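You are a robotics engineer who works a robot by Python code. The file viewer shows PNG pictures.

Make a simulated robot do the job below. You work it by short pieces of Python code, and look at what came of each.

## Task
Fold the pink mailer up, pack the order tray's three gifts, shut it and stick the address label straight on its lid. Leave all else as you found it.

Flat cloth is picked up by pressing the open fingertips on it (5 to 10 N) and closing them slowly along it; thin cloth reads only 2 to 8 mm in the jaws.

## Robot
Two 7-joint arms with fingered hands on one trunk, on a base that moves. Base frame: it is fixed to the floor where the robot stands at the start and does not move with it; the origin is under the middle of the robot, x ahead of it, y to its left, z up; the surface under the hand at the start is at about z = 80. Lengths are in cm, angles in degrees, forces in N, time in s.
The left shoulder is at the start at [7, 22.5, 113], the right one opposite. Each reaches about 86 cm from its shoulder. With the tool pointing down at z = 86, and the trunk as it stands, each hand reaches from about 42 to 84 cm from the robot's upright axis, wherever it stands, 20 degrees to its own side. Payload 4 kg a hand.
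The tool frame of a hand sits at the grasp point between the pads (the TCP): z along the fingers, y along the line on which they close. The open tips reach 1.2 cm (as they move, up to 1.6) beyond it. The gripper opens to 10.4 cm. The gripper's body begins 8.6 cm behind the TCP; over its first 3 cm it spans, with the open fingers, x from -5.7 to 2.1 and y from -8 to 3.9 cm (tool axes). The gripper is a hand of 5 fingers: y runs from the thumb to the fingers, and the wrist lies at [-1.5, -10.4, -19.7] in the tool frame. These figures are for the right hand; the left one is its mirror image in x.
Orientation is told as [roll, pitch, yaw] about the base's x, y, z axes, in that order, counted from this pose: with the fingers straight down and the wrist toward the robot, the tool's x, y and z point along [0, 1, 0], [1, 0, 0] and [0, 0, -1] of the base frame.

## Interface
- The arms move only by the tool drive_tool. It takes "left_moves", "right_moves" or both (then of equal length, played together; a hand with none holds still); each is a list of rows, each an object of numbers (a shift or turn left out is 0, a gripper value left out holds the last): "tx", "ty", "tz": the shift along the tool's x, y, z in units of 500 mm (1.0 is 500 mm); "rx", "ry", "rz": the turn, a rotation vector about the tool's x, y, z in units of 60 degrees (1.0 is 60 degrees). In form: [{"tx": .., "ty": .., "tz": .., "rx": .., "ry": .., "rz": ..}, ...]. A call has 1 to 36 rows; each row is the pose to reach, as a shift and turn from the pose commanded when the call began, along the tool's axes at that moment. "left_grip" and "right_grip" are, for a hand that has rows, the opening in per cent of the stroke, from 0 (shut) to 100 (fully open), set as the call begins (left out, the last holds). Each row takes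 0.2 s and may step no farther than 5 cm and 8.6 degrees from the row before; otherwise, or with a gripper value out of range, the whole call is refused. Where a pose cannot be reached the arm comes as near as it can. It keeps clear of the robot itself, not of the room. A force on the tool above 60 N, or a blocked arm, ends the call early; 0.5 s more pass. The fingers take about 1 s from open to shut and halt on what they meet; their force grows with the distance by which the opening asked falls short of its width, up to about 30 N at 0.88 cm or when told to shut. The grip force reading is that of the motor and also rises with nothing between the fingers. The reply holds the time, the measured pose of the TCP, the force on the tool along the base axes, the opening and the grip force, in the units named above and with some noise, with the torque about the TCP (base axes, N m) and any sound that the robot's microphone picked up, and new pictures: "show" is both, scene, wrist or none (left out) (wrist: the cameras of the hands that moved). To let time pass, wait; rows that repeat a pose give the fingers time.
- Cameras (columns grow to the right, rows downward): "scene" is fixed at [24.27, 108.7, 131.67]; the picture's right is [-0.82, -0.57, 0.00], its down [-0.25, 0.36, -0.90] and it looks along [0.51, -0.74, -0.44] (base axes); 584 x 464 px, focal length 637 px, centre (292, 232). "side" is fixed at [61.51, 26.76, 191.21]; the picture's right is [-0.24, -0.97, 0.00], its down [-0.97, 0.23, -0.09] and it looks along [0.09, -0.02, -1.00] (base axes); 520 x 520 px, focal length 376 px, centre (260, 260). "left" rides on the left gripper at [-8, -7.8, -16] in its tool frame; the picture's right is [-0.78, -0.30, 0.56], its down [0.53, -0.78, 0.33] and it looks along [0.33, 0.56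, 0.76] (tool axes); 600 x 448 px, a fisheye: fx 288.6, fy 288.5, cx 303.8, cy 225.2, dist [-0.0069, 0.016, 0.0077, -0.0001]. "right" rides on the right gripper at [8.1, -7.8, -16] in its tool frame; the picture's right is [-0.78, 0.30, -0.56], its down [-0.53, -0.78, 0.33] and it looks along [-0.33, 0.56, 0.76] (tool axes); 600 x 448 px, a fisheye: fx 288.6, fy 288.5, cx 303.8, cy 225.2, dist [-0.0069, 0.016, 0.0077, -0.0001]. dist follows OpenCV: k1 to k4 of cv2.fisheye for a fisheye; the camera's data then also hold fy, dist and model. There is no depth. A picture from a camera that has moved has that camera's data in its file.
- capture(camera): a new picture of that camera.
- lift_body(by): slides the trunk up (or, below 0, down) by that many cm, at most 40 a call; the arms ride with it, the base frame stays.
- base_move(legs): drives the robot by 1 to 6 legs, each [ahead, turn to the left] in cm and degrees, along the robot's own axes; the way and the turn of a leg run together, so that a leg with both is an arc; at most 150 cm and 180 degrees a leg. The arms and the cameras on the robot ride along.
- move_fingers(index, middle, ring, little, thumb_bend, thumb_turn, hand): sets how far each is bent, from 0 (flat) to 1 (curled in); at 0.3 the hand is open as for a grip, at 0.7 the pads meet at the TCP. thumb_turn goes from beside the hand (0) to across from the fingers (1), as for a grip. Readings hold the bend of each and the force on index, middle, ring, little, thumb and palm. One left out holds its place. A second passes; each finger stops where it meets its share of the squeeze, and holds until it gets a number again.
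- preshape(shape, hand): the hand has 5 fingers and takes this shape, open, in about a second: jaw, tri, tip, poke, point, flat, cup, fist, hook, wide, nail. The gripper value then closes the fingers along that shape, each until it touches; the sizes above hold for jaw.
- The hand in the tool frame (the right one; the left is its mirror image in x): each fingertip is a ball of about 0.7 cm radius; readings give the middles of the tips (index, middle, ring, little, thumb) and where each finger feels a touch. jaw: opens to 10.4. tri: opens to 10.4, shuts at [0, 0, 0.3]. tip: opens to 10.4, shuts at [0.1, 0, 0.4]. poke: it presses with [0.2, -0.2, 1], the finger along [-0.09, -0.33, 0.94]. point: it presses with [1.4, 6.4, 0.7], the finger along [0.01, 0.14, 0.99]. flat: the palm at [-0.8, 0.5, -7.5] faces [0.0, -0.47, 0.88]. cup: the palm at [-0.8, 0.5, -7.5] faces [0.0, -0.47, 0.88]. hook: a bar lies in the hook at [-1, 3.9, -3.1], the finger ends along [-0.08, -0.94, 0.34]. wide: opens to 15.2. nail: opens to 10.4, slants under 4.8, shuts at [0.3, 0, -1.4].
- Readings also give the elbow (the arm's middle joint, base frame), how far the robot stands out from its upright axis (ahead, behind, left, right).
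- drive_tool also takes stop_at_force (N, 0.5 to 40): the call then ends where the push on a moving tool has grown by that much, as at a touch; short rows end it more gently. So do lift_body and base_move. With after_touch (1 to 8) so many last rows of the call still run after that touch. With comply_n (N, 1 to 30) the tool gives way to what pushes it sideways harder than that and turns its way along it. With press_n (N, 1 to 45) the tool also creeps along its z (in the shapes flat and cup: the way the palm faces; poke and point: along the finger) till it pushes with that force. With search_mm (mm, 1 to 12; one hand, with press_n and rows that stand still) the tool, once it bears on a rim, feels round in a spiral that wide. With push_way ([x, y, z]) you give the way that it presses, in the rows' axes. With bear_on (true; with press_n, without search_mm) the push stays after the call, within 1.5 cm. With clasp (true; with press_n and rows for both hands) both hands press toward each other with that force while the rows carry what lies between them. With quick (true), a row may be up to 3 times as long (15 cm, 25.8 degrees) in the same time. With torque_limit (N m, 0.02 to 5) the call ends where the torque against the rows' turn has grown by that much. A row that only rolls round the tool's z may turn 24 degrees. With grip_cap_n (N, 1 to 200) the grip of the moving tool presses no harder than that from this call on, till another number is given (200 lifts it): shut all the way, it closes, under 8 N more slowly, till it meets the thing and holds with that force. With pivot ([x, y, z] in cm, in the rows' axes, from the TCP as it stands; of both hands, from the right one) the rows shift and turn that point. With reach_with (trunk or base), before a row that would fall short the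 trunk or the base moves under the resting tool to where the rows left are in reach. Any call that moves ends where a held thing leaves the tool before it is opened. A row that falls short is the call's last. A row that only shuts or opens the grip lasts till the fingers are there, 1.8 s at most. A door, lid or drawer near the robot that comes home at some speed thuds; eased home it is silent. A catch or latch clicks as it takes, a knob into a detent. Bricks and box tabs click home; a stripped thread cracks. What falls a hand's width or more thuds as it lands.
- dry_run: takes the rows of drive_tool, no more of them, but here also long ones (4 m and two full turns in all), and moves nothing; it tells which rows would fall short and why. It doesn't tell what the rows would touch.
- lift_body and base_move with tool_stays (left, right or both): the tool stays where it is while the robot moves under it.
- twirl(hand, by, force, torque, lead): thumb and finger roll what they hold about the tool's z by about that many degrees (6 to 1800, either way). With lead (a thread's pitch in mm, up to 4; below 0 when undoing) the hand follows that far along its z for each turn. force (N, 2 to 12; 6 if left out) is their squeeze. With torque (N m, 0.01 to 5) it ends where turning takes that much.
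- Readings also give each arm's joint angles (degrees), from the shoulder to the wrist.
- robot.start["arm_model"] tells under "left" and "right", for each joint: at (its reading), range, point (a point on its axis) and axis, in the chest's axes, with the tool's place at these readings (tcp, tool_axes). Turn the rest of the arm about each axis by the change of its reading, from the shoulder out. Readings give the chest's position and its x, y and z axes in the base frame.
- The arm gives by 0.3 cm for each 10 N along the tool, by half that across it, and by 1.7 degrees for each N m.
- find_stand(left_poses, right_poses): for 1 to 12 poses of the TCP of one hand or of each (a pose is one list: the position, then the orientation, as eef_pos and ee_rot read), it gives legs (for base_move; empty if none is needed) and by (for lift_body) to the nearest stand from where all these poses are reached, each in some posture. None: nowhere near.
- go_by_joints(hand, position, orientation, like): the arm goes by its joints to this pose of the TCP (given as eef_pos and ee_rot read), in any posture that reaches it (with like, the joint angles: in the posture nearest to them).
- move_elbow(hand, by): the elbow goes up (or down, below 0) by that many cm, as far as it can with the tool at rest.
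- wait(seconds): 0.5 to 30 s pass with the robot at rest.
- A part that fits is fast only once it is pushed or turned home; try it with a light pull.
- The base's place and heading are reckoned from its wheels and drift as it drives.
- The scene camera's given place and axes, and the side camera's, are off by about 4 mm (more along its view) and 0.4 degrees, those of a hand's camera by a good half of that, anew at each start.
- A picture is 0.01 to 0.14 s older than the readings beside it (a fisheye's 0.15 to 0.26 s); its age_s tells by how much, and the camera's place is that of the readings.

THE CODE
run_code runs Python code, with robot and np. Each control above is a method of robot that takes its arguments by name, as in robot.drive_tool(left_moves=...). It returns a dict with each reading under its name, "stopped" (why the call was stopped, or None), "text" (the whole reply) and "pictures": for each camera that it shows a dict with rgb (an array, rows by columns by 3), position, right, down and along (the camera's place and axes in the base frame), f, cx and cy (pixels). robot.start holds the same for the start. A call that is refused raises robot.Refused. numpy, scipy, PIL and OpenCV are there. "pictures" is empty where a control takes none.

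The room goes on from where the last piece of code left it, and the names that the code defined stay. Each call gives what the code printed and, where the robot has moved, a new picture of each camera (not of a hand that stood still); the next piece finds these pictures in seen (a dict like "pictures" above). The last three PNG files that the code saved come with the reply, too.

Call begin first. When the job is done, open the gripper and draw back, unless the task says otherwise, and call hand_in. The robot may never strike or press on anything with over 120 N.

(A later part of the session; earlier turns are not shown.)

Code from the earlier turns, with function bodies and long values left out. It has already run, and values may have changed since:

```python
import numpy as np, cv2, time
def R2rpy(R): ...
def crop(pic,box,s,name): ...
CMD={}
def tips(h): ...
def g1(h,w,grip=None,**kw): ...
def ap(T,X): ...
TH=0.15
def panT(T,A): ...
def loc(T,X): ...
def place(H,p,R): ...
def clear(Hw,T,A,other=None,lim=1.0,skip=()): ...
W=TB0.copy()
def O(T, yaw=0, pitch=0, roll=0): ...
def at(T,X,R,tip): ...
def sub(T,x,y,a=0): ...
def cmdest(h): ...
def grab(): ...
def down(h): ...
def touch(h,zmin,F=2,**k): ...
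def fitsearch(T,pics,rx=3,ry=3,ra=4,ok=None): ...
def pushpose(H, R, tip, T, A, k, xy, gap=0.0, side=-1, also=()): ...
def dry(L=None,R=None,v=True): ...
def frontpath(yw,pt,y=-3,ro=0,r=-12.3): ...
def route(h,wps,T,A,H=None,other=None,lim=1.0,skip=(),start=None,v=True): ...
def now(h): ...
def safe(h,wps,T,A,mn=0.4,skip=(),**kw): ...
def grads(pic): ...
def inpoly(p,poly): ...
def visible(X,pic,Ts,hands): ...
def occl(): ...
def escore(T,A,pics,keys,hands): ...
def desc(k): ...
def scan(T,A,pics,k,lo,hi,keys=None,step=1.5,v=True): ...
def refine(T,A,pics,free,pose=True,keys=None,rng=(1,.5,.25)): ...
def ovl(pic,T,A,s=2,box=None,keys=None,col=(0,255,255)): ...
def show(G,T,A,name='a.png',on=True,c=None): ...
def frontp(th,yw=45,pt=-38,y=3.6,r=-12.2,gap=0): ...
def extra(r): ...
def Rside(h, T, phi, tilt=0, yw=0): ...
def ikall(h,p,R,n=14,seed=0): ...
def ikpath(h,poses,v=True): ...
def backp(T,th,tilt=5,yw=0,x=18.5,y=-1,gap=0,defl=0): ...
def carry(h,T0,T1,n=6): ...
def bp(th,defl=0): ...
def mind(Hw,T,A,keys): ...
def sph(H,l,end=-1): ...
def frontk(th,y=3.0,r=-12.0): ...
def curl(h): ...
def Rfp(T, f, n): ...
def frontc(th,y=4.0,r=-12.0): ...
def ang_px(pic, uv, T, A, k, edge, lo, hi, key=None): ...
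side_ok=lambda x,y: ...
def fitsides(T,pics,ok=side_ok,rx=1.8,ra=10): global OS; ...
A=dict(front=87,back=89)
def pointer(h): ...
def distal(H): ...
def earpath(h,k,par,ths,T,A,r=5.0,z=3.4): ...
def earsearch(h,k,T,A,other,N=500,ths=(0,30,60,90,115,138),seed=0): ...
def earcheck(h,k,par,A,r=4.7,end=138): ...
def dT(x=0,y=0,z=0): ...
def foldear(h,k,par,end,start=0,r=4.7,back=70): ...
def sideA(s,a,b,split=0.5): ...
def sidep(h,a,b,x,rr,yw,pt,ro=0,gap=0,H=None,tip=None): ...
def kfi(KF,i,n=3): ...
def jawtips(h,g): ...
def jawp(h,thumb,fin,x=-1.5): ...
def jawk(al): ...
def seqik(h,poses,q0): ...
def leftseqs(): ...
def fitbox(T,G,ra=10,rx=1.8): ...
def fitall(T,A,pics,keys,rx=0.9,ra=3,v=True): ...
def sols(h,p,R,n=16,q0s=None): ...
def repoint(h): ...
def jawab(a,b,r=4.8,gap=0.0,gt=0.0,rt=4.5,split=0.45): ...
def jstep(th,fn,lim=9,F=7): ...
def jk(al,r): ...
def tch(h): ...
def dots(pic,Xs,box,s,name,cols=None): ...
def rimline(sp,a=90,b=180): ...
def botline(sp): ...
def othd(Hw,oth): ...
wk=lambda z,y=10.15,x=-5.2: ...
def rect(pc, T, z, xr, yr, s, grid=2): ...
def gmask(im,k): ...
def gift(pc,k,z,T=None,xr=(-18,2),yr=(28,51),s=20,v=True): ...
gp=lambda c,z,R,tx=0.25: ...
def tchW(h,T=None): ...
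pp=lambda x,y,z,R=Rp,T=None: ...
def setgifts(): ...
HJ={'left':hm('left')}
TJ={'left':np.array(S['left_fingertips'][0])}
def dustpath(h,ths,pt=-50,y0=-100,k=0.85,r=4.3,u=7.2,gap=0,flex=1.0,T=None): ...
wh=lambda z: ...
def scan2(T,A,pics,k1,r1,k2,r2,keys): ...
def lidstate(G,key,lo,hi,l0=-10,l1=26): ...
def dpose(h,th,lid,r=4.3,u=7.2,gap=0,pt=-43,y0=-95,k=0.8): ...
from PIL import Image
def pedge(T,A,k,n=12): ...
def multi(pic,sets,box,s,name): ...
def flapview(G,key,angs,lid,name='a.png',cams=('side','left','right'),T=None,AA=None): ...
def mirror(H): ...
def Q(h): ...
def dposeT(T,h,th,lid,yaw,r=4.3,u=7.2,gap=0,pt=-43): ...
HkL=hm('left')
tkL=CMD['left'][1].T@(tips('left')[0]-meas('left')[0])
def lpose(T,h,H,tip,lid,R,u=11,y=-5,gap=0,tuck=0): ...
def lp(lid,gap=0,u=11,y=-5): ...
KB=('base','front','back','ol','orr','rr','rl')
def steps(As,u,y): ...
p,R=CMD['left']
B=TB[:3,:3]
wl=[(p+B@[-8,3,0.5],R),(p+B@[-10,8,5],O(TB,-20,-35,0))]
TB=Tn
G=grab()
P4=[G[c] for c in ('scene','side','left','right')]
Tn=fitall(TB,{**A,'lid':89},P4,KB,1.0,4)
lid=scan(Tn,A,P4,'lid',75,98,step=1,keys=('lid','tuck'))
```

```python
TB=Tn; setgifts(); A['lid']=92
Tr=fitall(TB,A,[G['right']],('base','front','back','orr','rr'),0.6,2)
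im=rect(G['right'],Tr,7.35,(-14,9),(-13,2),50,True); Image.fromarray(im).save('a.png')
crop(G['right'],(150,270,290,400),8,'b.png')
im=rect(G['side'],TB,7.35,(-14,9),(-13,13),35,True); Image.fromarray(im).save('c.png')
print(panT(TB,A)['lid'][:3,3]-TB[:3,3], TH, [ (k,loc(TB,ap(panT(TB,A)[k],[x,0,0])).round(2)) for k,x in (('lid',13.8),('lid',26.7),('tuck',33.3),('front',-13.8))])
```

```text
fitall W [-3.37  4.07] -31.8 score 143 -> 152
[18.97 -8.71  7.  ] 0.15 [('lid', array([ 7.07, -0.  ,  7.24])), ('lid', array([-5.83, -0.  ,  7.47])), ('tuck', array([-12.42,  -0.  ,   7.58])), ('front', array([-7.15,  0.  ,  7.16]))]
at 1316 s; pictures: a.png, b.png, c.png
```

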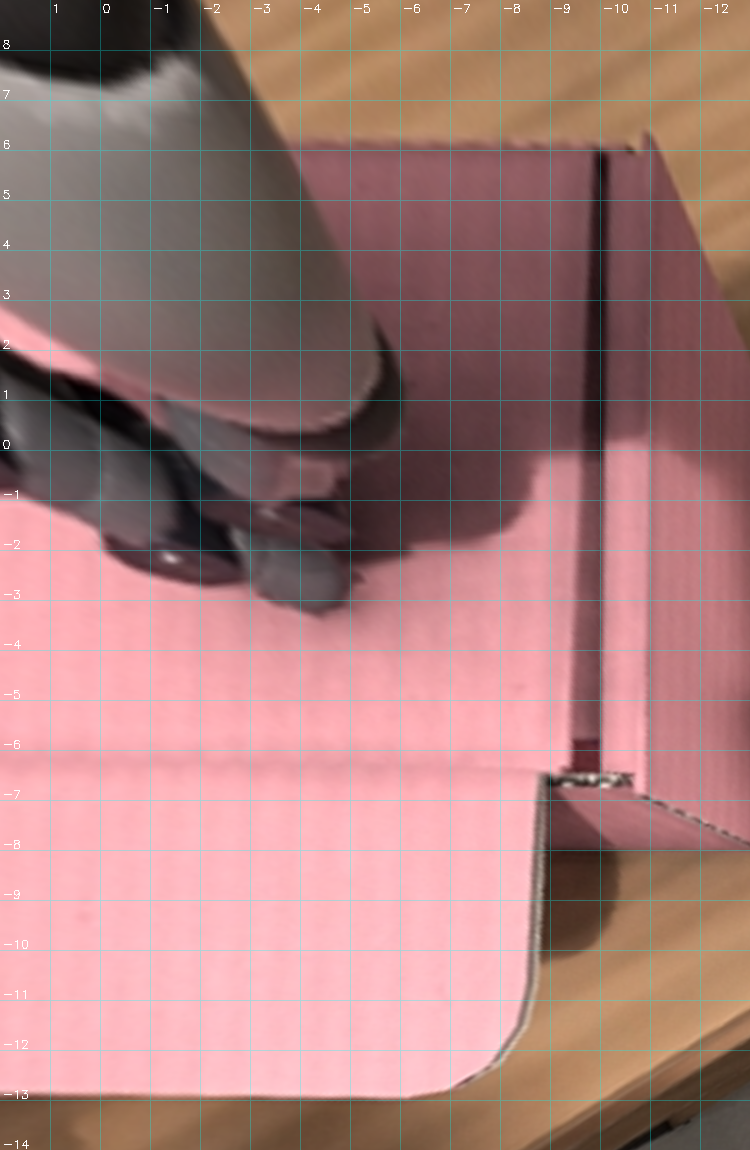

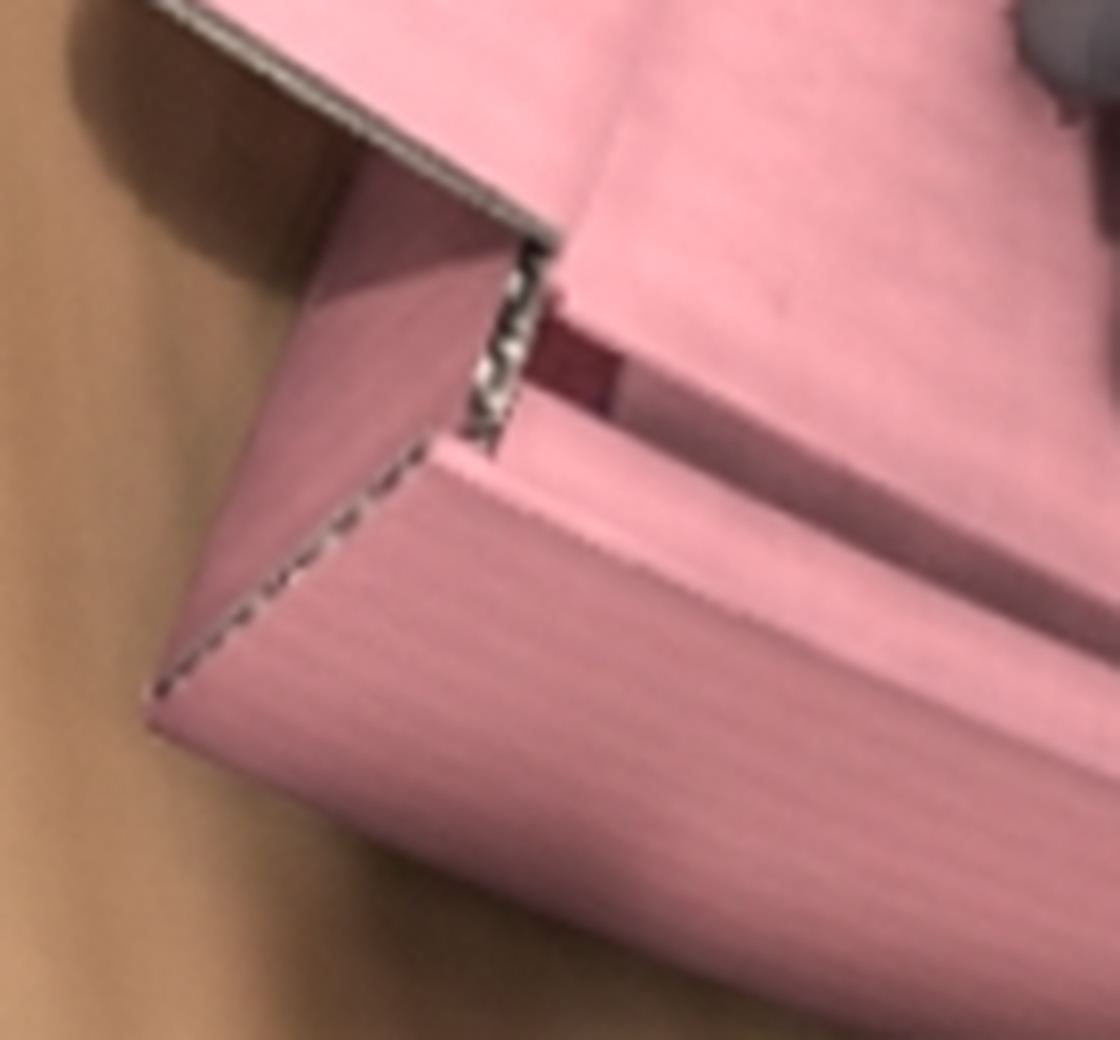

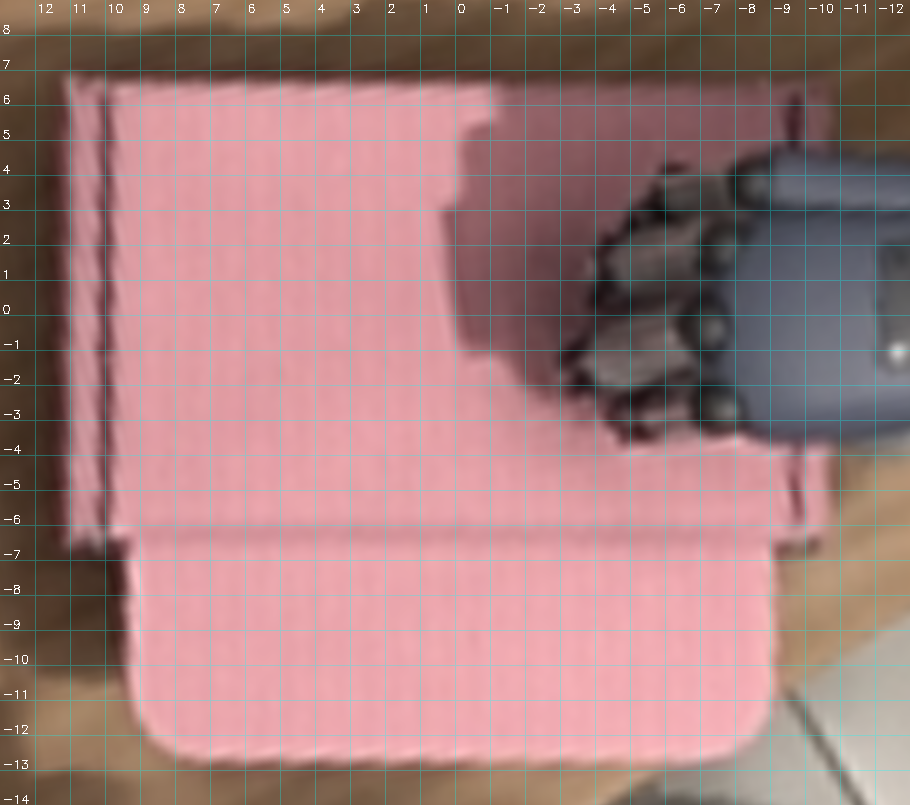

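```python
A['front']=90; A['back']=90; A['lid']=89
Tn=fitall(TB,A,P4,KB+('lid','tuck'),0.6,2); TB=Tn; setgifts()
wps=[lp(a,u=10,y=-4.5) for a in (85,78,70,62)]+[lp(56,u=10,y=-4.5,gap=1.5)]
g1('right',wps,step=0.6,ang=3,hold=2)
G=grab(); P4=[G[c] for c in ('scene','side','left','right')]
Tn=fitall(TB,{**A,'lid':63},P4,KB,0.8,3)
lid=scan(Tn,A,P4,'lid',50,90,step=1,keys=('lid','tuck')); tuck=scan(Tn,{**A,'lid':lid},P4,'tuck',-10,15,step=1,keys=('tuck',)); show(G,Tn,{**A,'lid':lid,'tuck':tuck},'a.png')
for yaw,pt,ro in [(95,-25,0),(95,-25,12),(95,-25,-12),(105,-30,0),(110,-40,0),(100,-35,-12)]:
    R=O(Tn,yaw,pt,ro); w=pushpose(HJ['right'],R,TJ['right'],Tn,{**A,'lid':lid},'back',(6.7+5.3,0),0)
    print(yaw,pt,ro,loc(Tn,w[0]).round(1),clear(place(HJ['right'],*w),Tn,{**A,'lid':lid},lim=1.0)[:5],seqik('right',[w],Q('right'))[:3])
```

```text
fitall W [-3.1   4.06] -33.3 score 867 -> 883
R p [63.55  2.41 94.72] rpy [ -0.2 -27.   67.1] F [-0.1 -0.5 -0.9] w 0.0 ff [0.0, 0.0, 0.0, 0.1, 0.0, 0.0] j [ 35  37 -35 113  68 -52 -14]
  fitall W [-3.2   4.13] -32.17 score 569 -> 605
  scan lid [(65.0, 320), (69.0, 318), (74.0, 243)] med 173
  scan tuck [(11.0, 154), (9.0, 148), (0.0, 119)] med 119
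95 -25 0 [ 8.2 -0.5  5.6] [(0.0, 'back', 'ix3'), (0.01, 'lid', 'ix3'), (0.73, 'back', 'th2'), (0.73, 'lid', 'th2')] (np.float64(0.0), np.float64(0.0), array([105,  48, 111,  62,  84,  63, 127]))
95 -25 12 [ 8.1 -0.5  5.5] [(0.0, 'back', 'ix3'), (0.16, 'lid', 'ix3'), (0.76, 'back', 'th3')] (np.float64(0.0), np.float64(0.0), array([108,  43, 115,  68,  75,  51, 122]))
95 -25 -12 [ 8.4 -0.6  5.7] [(0.0, 'back', 'ix2'), (0.0, 'lid', 'ix2'), (0.45, 'back', 'th2'), (0.45, 'lid', 'th2')] (np.float64(0.0), np.float64(0.0), array([103,  52, 106,  53,  98,  73, 136]))
105 -30 0 [ 8.3 -0.4  5.6] [(-0.0, 'back', 'ix3'), (0.01, 'lid', 'ix3'), (0.9, 'back', 'th3')] (np.float64(0.0), np.float64(0.0), array([105,  43, 118,  70,  73,  53, 108]))
110 -40 0 [ 8.2 -0.4  5.5] [(-0.0, 'back', 'ix3'), (0.01, 'lid', 'ix3'), (0.84, 'back', 'th3')] (np.float64(0.0), np.float64(0.0), array([104,  39, 126,  60,  65,  45,  93]))
100 -35 -12 [ 8.4 -0.6  5.6] [(0.0, 'back', 'ix2'), (0.0, 'lid', 'ix2'), (0.55, 'back', 'th1'), (0.55, 'lid', 'th1')] (np.float64(0.0), np.float64(0.0), array([ 96,  48, 116,  58,  79,  73, 111]))
at 1320 s; pictures: scene, right, side, a.png
```

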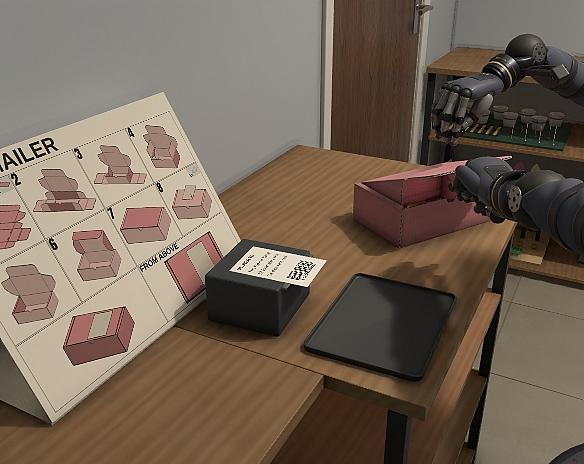

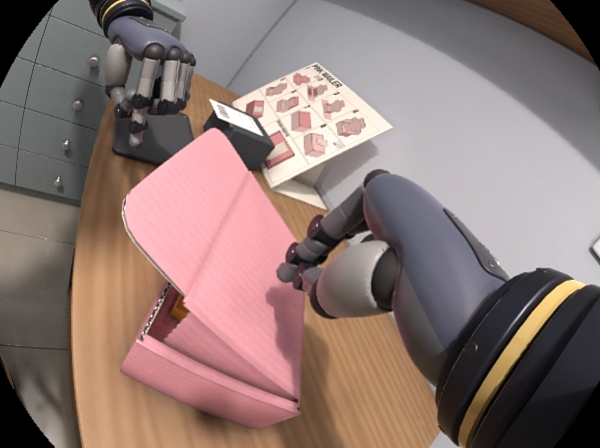

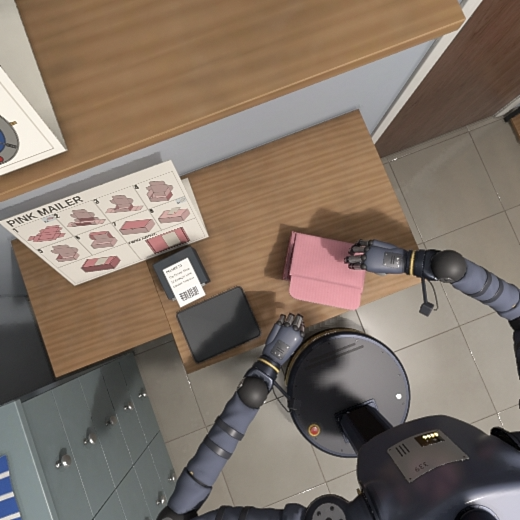

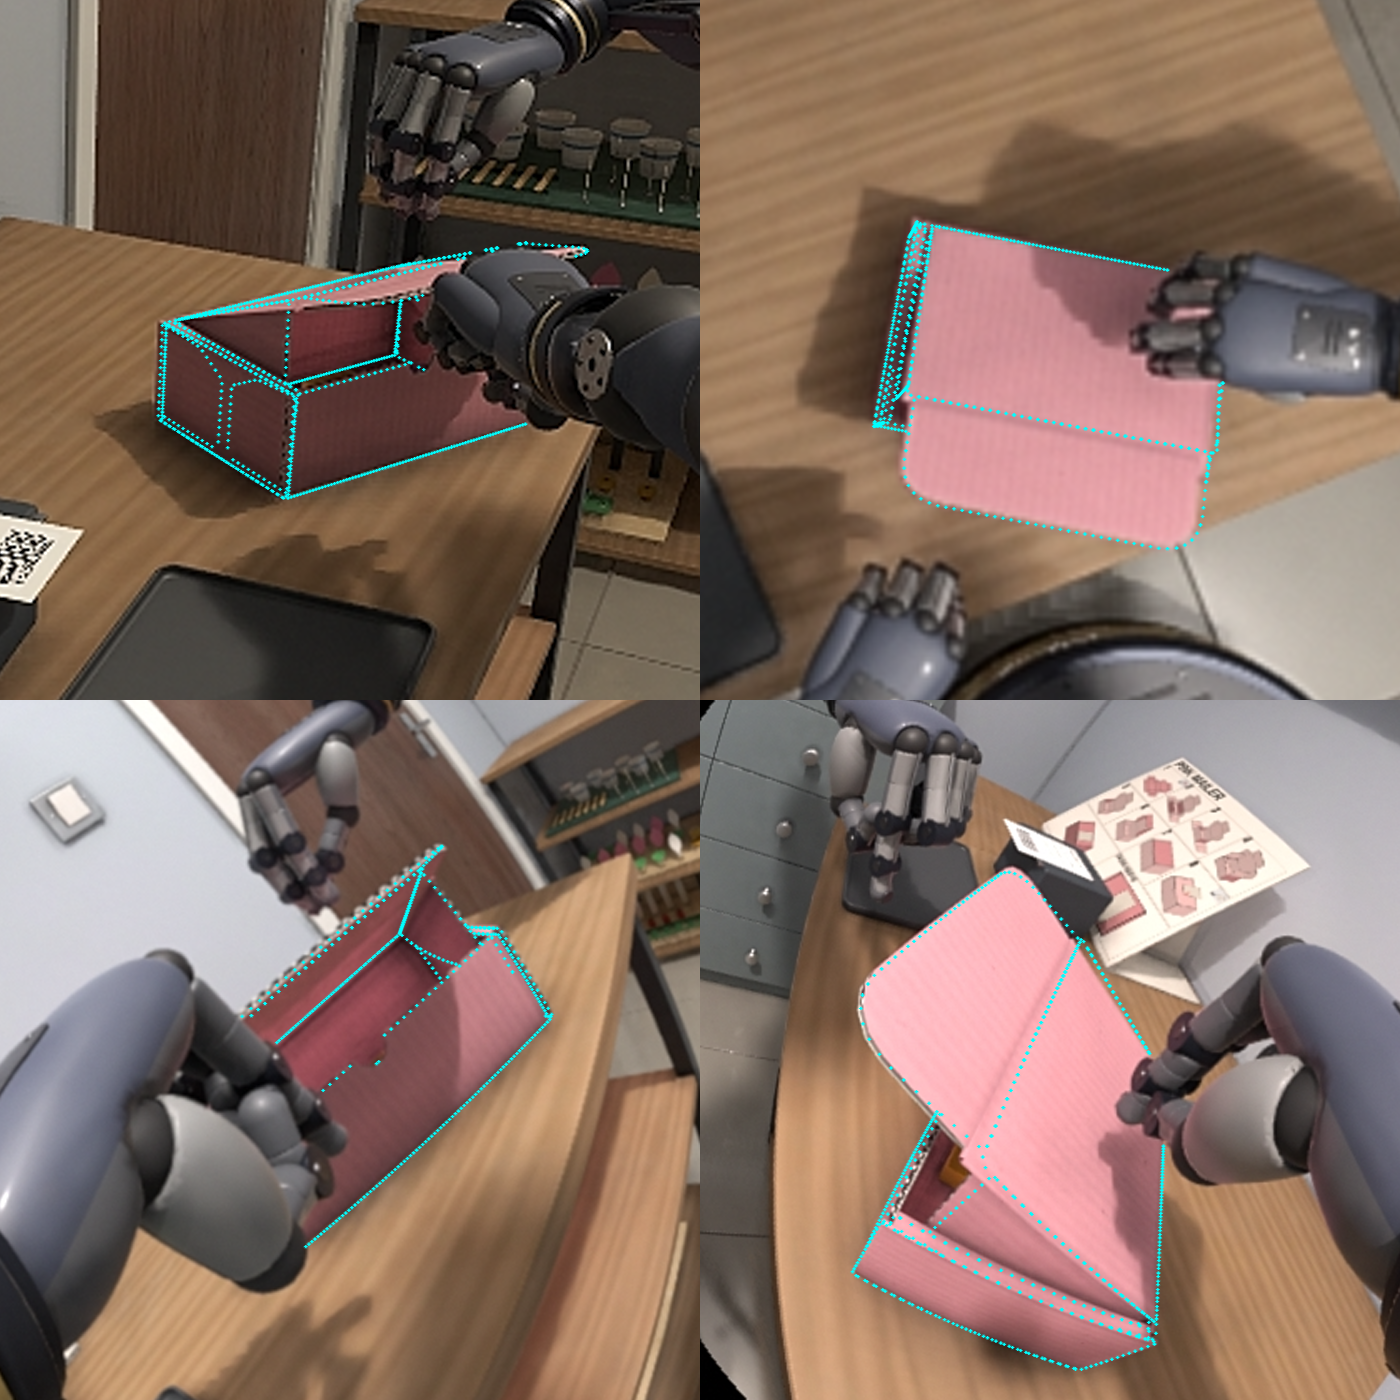

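```python
TB=Tn; setgifts(); A['lid']=68; A['tuck']=2
Rb=O(TB,103,-30,10); B=TB[:3,:3]
wb=pushpose(HJ['right'],Rb,TJ['right'],TB,A,'back',(6.7+5.2,-3),0.0)
print(loc(TB,wb[0]).round(1),clear(place(HJ['right'],*wb),TB,A,lim=1.0))
wr=[(wb[0]+B@[2,0,8],Rb),(wb[0]+B@[1.2,0,0],Rb)]
safe('right',wr,TB,A,step=1.8,ang=5)
YF=-3.0
def tpose(lid,th,pt,r=4.3,gap=0.0,yaw=0,T=None):
    T=TB if T is None else T
    return pushpose(HkL,O(T,yaw,pt,0),tkL,T,{**A,'lid':lid,'tuck':th},'tuck',(26.7+r,YF),gap)
def rim(th,D=13.45,L=12.9):
    t=np.radians(th); s=-L*np.cos(t)+np.sqrt(D*D-(L*np.sin(t))**2); return s,np.degrees(np.arcsin(s*np.sin(t)/D))
PATH=[(68,2,-8),(78,4,-10),(88.5,7,-12)]
for th in (20,35,50,62,72,80,86,92,98,104):
    s,al=rim(min(th,100)); PATH.append((89.3-al-(3 if th>100 else 0),th,np.interp(th,[7,35,62,80],[-12,-25,-38,-45])))
ps=[]
for lid,th,pt in PATH:
    w=tpose(lid,th,pt); ps.append(w)
    print(round(lid,1),th,round(pt),loc(TB,w[0]+w[1]@tkL).round(2),clear(place(HkL,*w),TB,{**A,'lid':lid,'tuck':th},other=place(HJ['right'],*wb),lim=1.5)[:4])
print(seqik('left',ps,Q('left')))
```

```text
[ 8.2 -3.4  5.4] [(0.0, 'back', 'ix3'), (0.11, 'lid', 'ix3'), (0.78, 'back', 'th3')]
  route r {}
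R p [72.54  0.14 85.5 ] rpy [ 10.2 -29.9  78.6] F [0.4 0.3 0.5] w 0.0 ff [0.1, 0.0, 0.1, 0.0, 0.0, 0.1] j [ 44  23 -32  63 102 -69 -66]
68 2 -8 [-9.04 -3.   14.21] [(0.0, 'tuck', 'ix3')]
78 4 -10 [-10.07  -3.    11.22] [(0.0, 'tuck', 'ix3')]
88.5 7 -12 [-10.55  -3.     7.87] [(-0.0, 'tuck', 'ix3')]
88.4 20 -18 [-10.52  -3.     6.9 ] [(0.0, 'tuck', 'ix3')]
87.7 35 -25 [-10.23  -3.     6.03] [(0.0, 'tuck', 'ix3')]
86.6 50 -32 [-9.7  -3.    5.35] [(-0.0, 'tuck', 'ix3')]
85.2 62 -38 [-9.14 -3.    5.07] [(0.0, 'tuck', 'ix3')]
83.1 72 -42 [-8.62 -3.    5.15] [(0.0, 'tuck', 'ix3'), (1.14, 'front', 'ix3')]
80.1 80 -45 [-8.2  -3.    5.61] [(-0.0, 'tuck', 'ix3'), (0.72, 'front', 'ix3')]
76.4 86 -45 [-7.88 -3.    6.35] [(0.0, 'tuck', 'ix3'), (0.4, 'front', 'ix3'), (1.43, 'lid', 'mi1'), (1.43, 'tuck', 'mi1')]
70.7 92 -45 [-7.49 -3.    7.55] [(0.0, 'tuck', 'ix3'), (0.1, 'front', 'ix3'), (1.41, 'lid', 'mi1'), (1.41, 'tuck', 'mi1')]
63.1 98 -45 [-6.93 -3.    9.2 ] [(-0.0, 'tuck', 'ix3'), (1.27, 'front', 'ix3')]
57.1 104 -45 [-6.26 -3.   10.36] [(-0.0, 'tuck', 'ix3')]
(np.float64(0.0), np.float64(0.0), array([ 87,  56,  75,  13, 125,  33,  96]), array([[-26.,  44.,  23.],
       [-28.,  45.,  21.],
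       [-30.,  46.,  19.],
       [-32.,  47.,  18.],
       [-35.,  48.,  17.],
       [-37.,  48.,  15.],
       [-39.,  48.,  14.],
       [-40.,  48.,  13.],
       [-41.,  48.,  12.],
       [-40.,  48.,  13.],
       [-39.,  48.,  13.],
       [-38.,  47.,  14.],
       [-37.,  47.,  14.]]), array([[ 59.,  33., -66., 129.,  37., -82.,  51.],
       [ 54.,  36., -69., 131.,  29., -77.,  52.],
       [ 48.,  38., -71., 130.,  21., -72.,  53.],
       [ 43.,  40., -72., 131.,  11., -66.,  56.],
       [ 37.,  42., -72., 131.,  -2., -58.,  59.],
       [ 31.,  43., -71., 129., -15., -51.,  64.],
       [ 26.,  42., -69., 126., -26., -45.,  69.],
       [ 23.,  41., -67., 124., -33., -41.,  73.],
       [ 21.,  41., -66., 123., -39., -39.,  76.],
       [ 22.,  40., -66., 124., -37., -40.,  74.],
       [ 24.,  40., -66., 125., -34., -41.,  73.],
       [ 27.,  40., -67., 126., -30., -43.,  71.],
       [ 29.,  40., -67., 127., -27., -45.,  69.]]))
at 1323 s; pictures: scene, right, side
```

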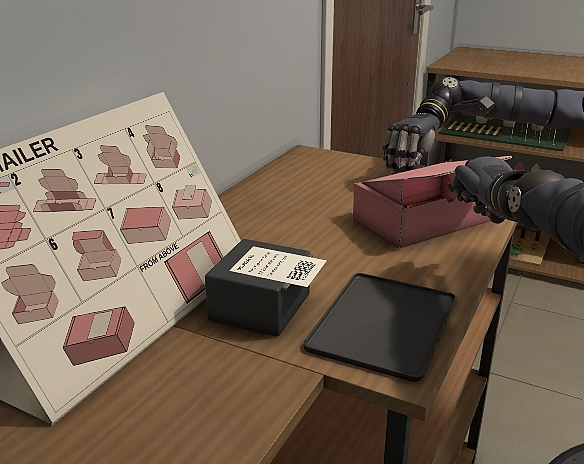

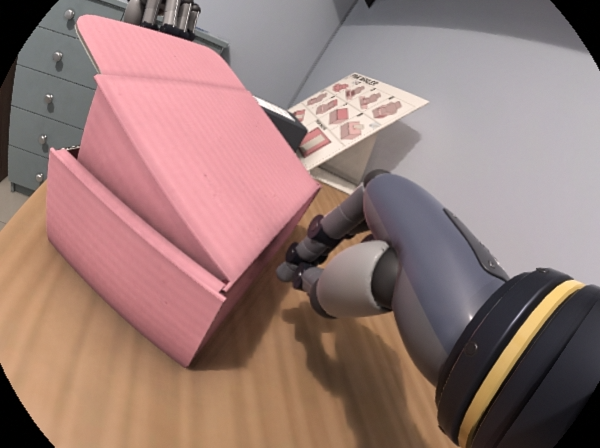

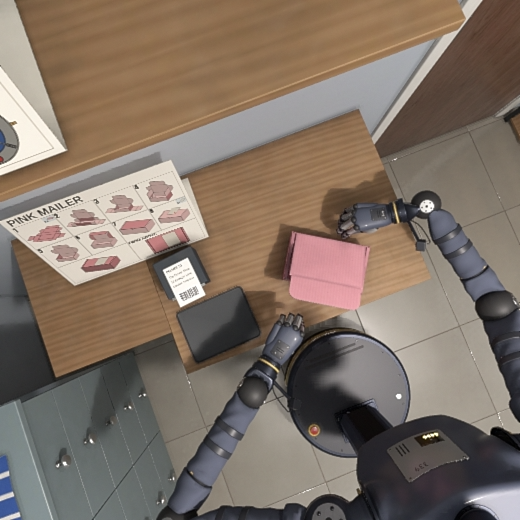

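```python
G=grab(); Tr=fitall(TB,A,[G['right']],KB+('lid',),0.7,2)
wb=pushpose(HJ['right'],O(Tr,103,-30,10),TJ['right'],Tr,A,'back',(6.7+5.2,-3),0.05)
g1('right',wb,step=0.4)
w0=tpose(68,2,-8,gap=1.2)
wl=[at(TB,(-18,4,17),O(TB,-12,-22,0),tkL),at(TB,(-12,-2,18),O(TB,0,-8,0),tkL),w0]
safe('left',wl,TB,A,step=2,ang=5)
G=grab(); P4=[G[c] for c in ('scene','side','left','right')]
Tl=fitall(TB,A,[G['left']],KB,0.8,2); Tn=fitall(TB,A,P4,KB,0.8,2)
lid=scan(Tn,A,P4,'lid',60,76,step=0.5,keys=('lid',)); tuck=scan(Tn,{**A,'lid':lid},P4,'tuck',-6,12,step=1,keys=('tuck',)); show(G,Tn,{**A,'lid':lid,'tuck':tuck},'a.png')
```

```text
fitall W [-3.15  3.91] -32.47 score 316 -> 355
R p [71.47  0.49 85.39] rpy [ 10.1 -29.7  78.2] F [ 0.3 -0.4  0.3] w 0.0 ff [0.0, 0.0, 0.0, 0.0, 0.1, 0.1] j [ 41  24 -32  68 101 -67 -63]
  route l {}
L p [56.34  8.39 95.56] rpy [  0.2  -8.2 -24.6] F [ 0.2 -0.5 -0.8] w 0.0 ff [0.1, 0.1, 0.0, 0.0, 0.0, 0.1] j [ 53  29 -57 128  36 -87  45]
  fitall W [-3.06  3.9 ] -32.78 score 194 -> 227
  fitall W [-3.22  3.99] -32.93 score 700 -> 760
  scan lid [(68.5, 248), (64.0, 198)] med 191
  scan tuck [(-1.0, 156), (9.0, 91)] med 106
at 1326 s; pictures: scene, right, left, side, a.png
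```

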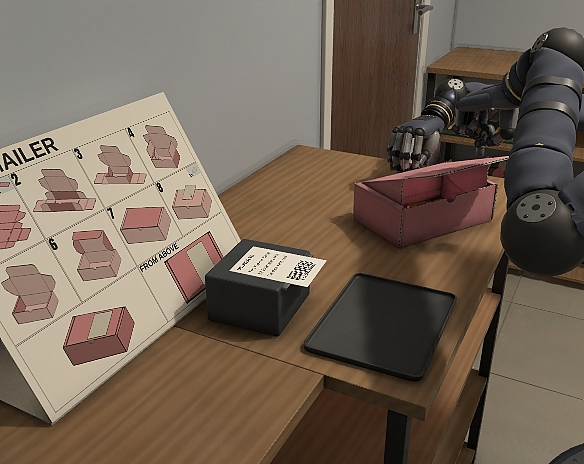

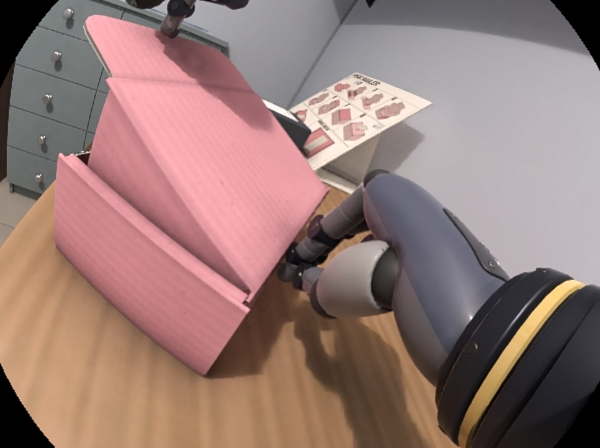

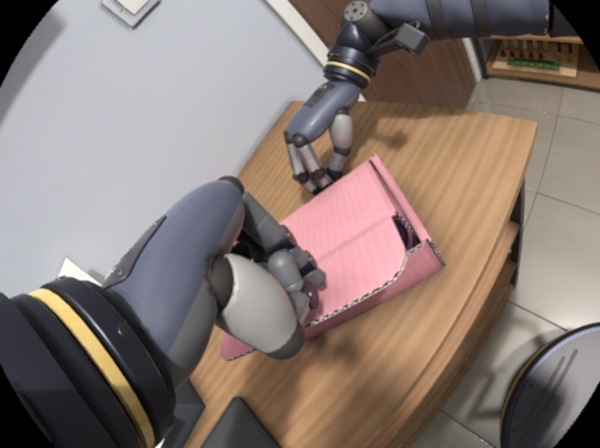

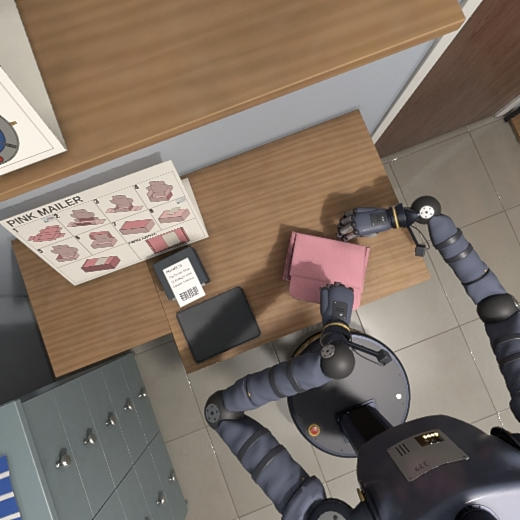

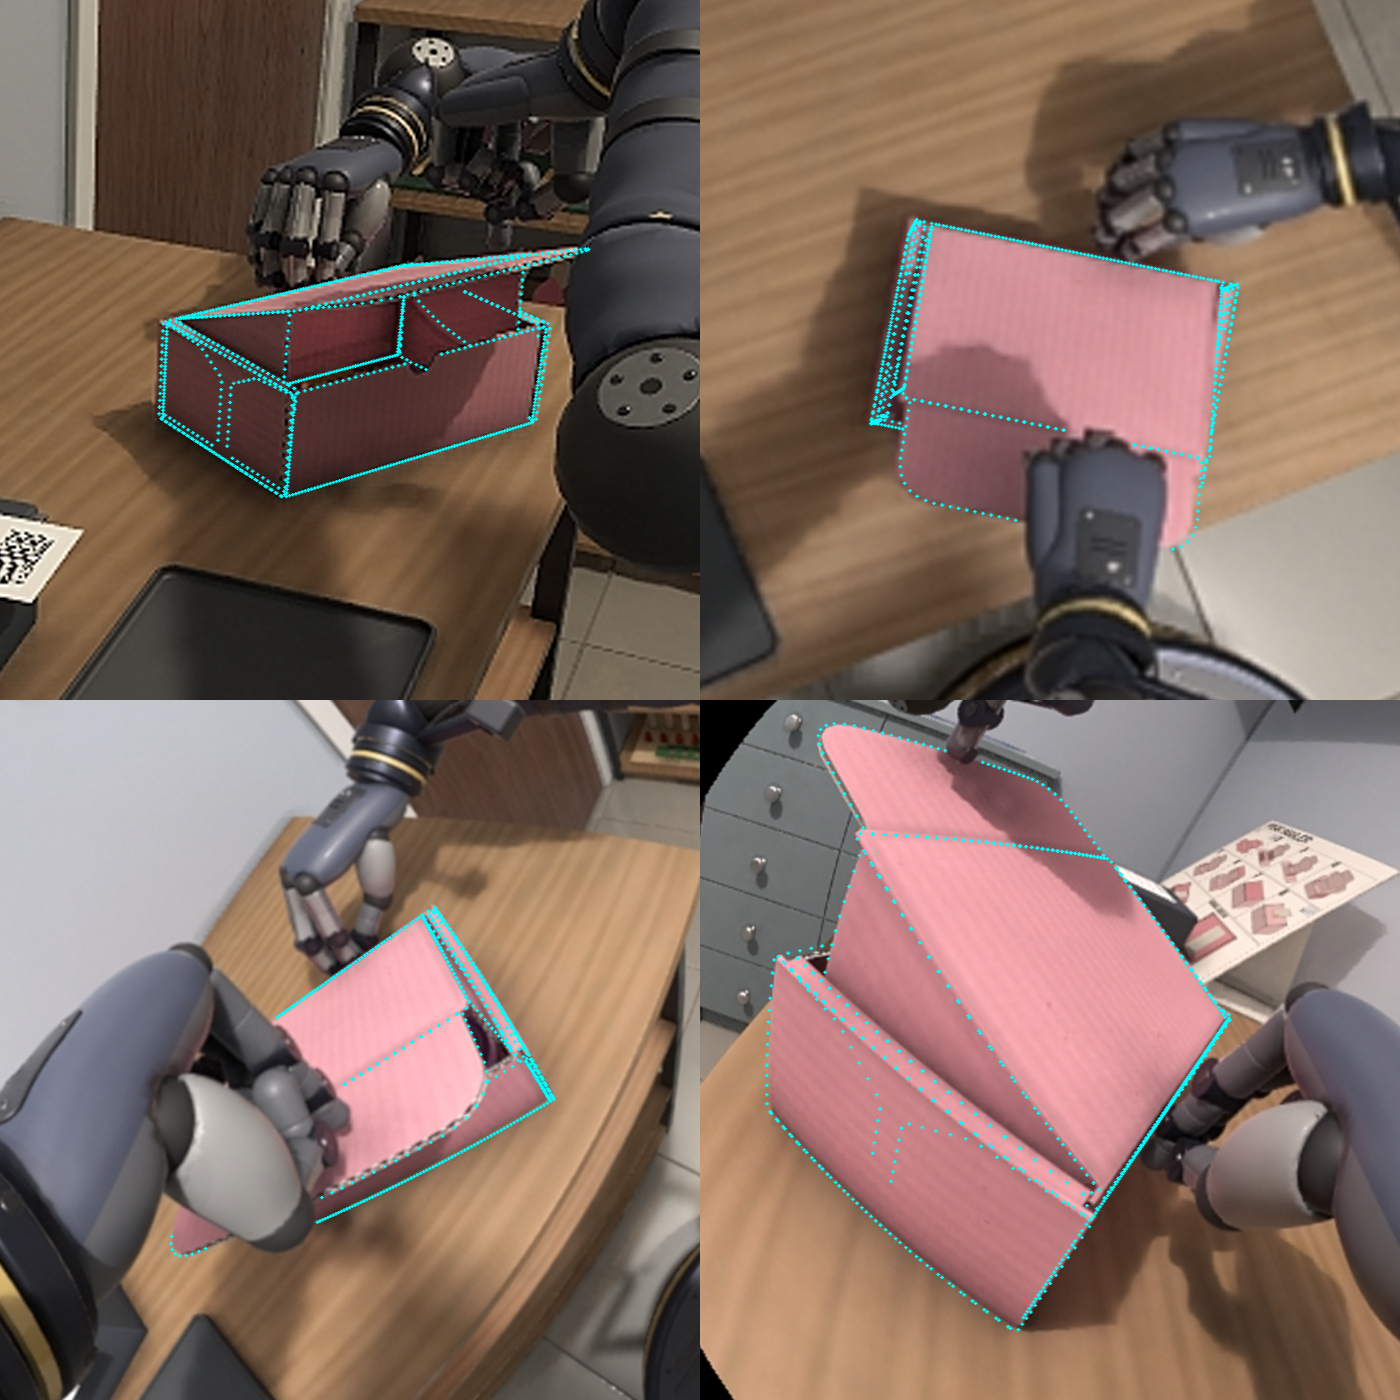

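```python
TB=Tn; setgifts(); B=TB[:3,:3]
def tp(lid,th,pt,r0=4.95,gap=0):
    rel=(lid-90+th+pt)-(68-90+0-8)
    return tpose(lid,th,pt,r=r0-0.7*np.radians(rel),gap=gap)
def tstep(seq,F=9,step=0.35):
    for s in seq:
        r=g1('left',tp(*s),step=step,ang=1.5,hold=2,stop_at_force=F,quiet=True)
        print(np.round(s,1),r['stopped'],'L',(B.T@np.array(r.get('left_mean force',r['left_force']))).round(1),r['left_finger forces'][:2],'R',(B.T@np.array(r['right_force'])).round(1),loc(TB,tips('left'))[0].round(2))
        if r['stopped']: break
def look(lo=(60,92),to=(0,110),name='a.png'):
    global G,P4
    G=grab(); P4=[G[c] for c in ('scene','side','left','right')]
    T=fitall(TB,{**A,'lid':np.mean(lo),'tuck':np.mean(to)},P4,KB,0.8,3)
    lid=scan(T,{**A,'tuck':np.mean(to)},P4,'lid',*lo,step=0.5,keys=('lid',)); tuck=scan(T,{**A,'lid':lid},P4,'tuck',*to,step=1,keys=('tuck',)); AA={**A,'lid':lid,'tuck':tuck}; show(G,T,AA,name); return T,AA
tstep([(68,0,-8),(78,3,-10),(88.5,7,-12),(88.4,20,-18)])
Tn,AA=look((80,92),(5,35))
```

```text
[68  0 -8] None L [0.7 0.  0.5] [0.4, 0.1] R [-0.8  0.2 -1.1] [-9.52 -2.89 14.6 ]
[ 78   3 -10] None L [0.1 0.1 0.5] [0.4, 0.0] R [-0.7  0.6 -0.6] [-10.58  -2.97  11.46]
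[ 88.5   7.  -12. ] None L [ 0.1 -0.6  2.6] [2.1, 0.1] R [ 0.2 -0.6  0.3] [-10.9   -3.05   7.65]
[ 88.4  20.  -18. ] None L [-1.8 -0.2  5.8] [5.6, 0.1] R [0.2 0.1 0. ] [-10.87  -3.02   6.97]
  fitall W [-3.24  4.08] -32.93 score 674 -> 706
  scan lid [(88.5, 239), (87.5, 235), (90.5, 202)] med 196
  scan tuck [(17.0, 144), (24.0, 99), (35.0, 85)] med 86
at 1335 s; pictures: scene, left, side, a.png
```

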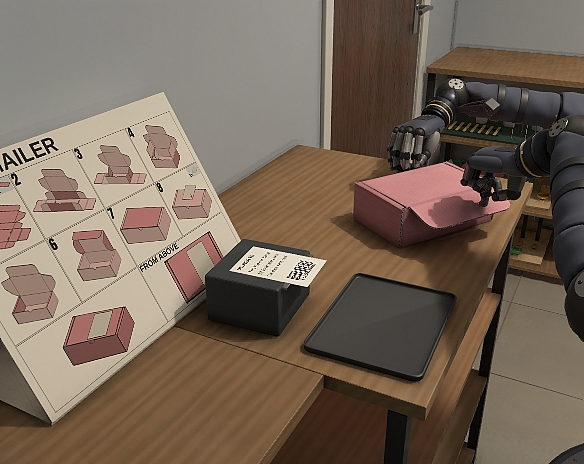

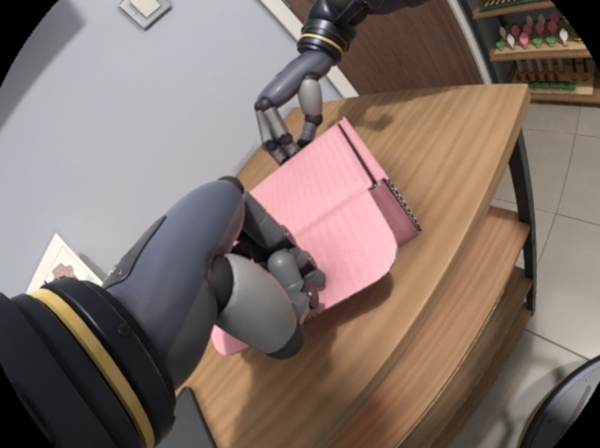

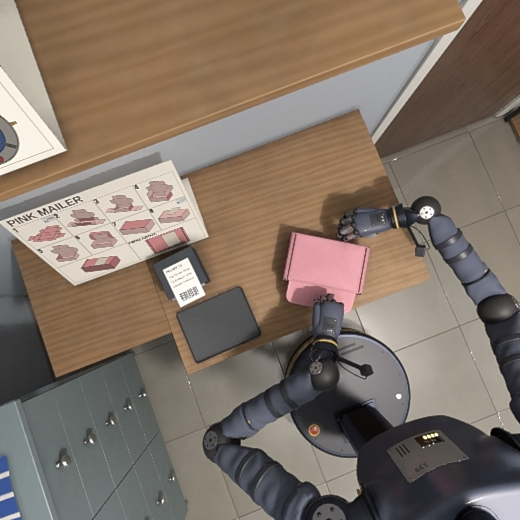

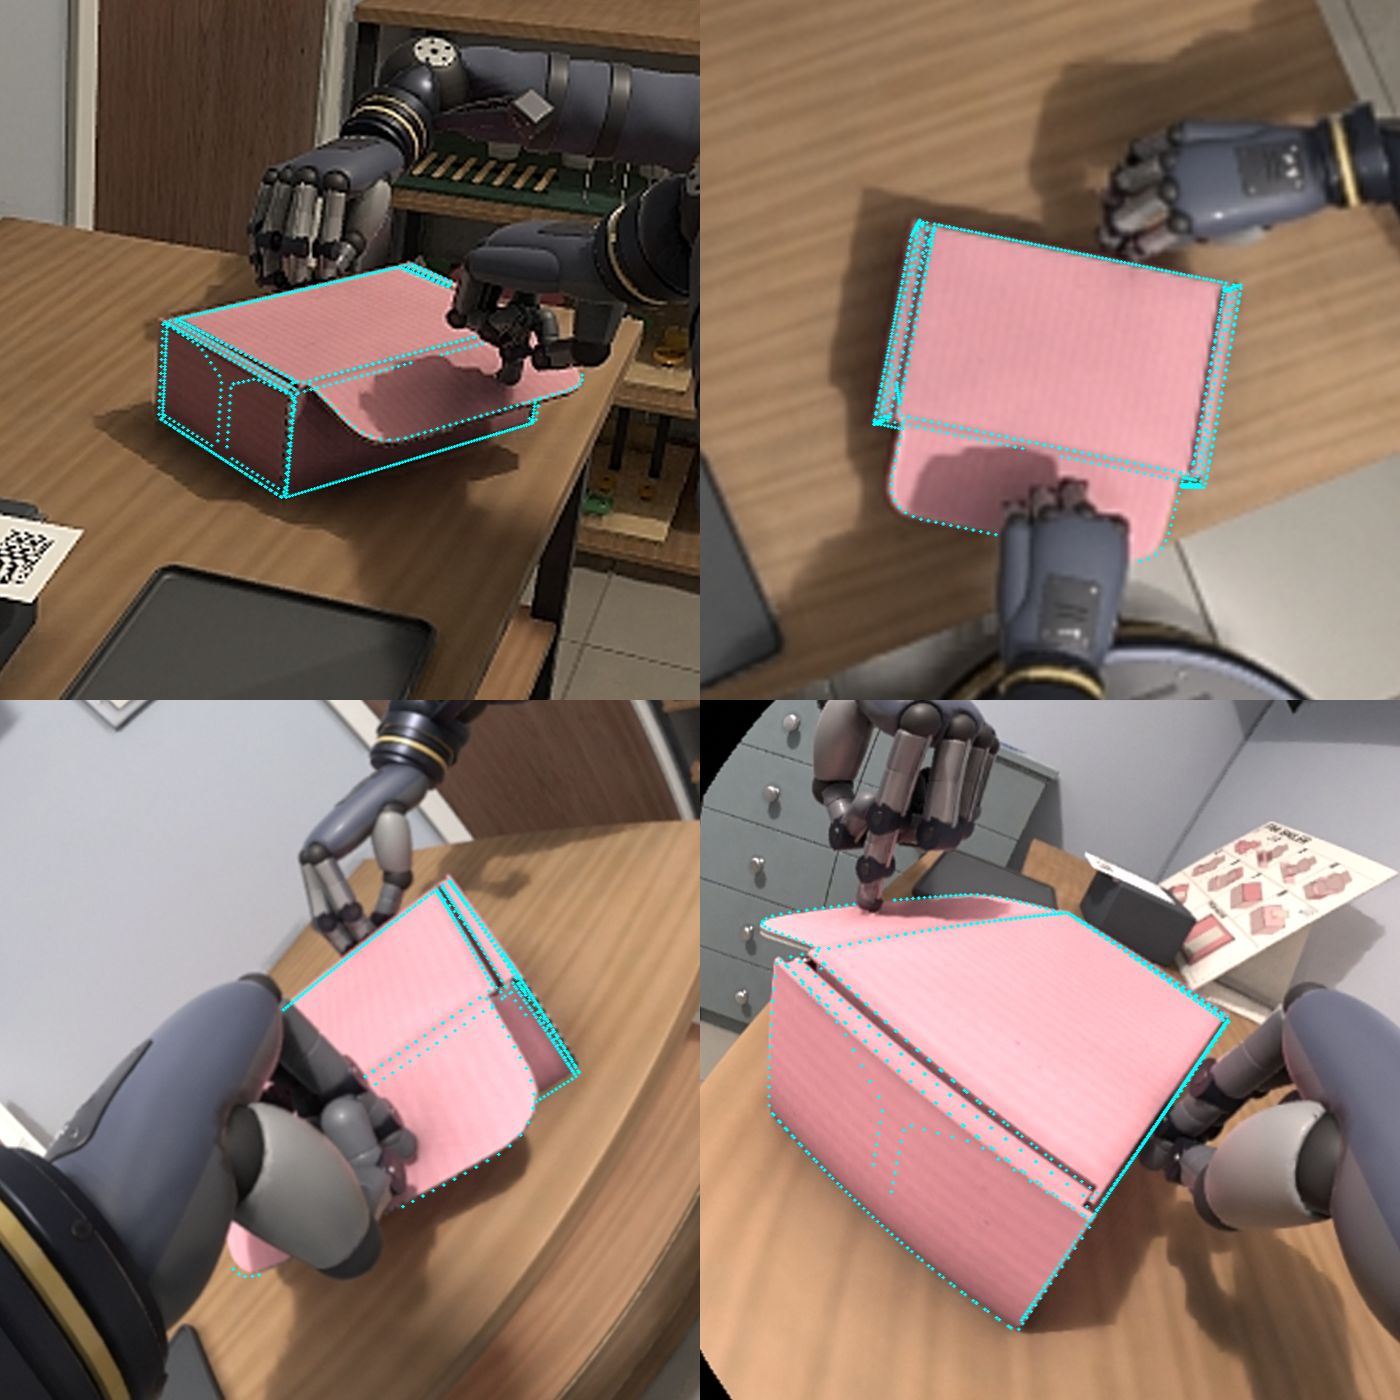

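```python
tstep([(88.2,28,-22),(87.7,36,-25),(87.2,44,-29),(86.5,52,-33),(85.5,60,-37)],F=8)
Tn,AA=look((78,92),(40,75))
```

```text
[ 88.2  28.  -22. ] None L [-2.5  0.1  6.2] [7.1, 0.1] R [ 0.5  0.  -0.3] [-10.56  -3.01   6.42]
[ 87.7  36.  -25. ] None L [-3.4  0.4  5.4] [5.6, 0.1] R [0.7 0.6 0.3] [-10.27  -3.04   6.08]
[ 87.2  44.  -29. ] None L [-2.5  0.4  6.4] [5.7, 0.1] R [ 0.4 -0.6  0.7] [-10.2   -2.96   5.6 ]
[ 86.5  52.  -33. ] None L [-1.8  0.8  5. ] [5.3, 0.0] R [-0.2  0.2  0.3] [-10.74  -3.25   5.16]
[ 85.5  60.  -37. ] None L [-3.4  0.   5.3] [5.9, 0.0] R [ 2.2 -0.3 -1.1] [-10.3   -3.24   5.05]
  fitall W [-3.18  4.05] -32.93 score 708 -> 718
  scan lid [(87.5, 251), (90.5, 193), (79.0, 164)] med 184
  scan tuck [(50.0, 132), (48.0, 131), (63.0, 112)] med 111
at 1342 s; pictures: scene, left, side, a.png
```

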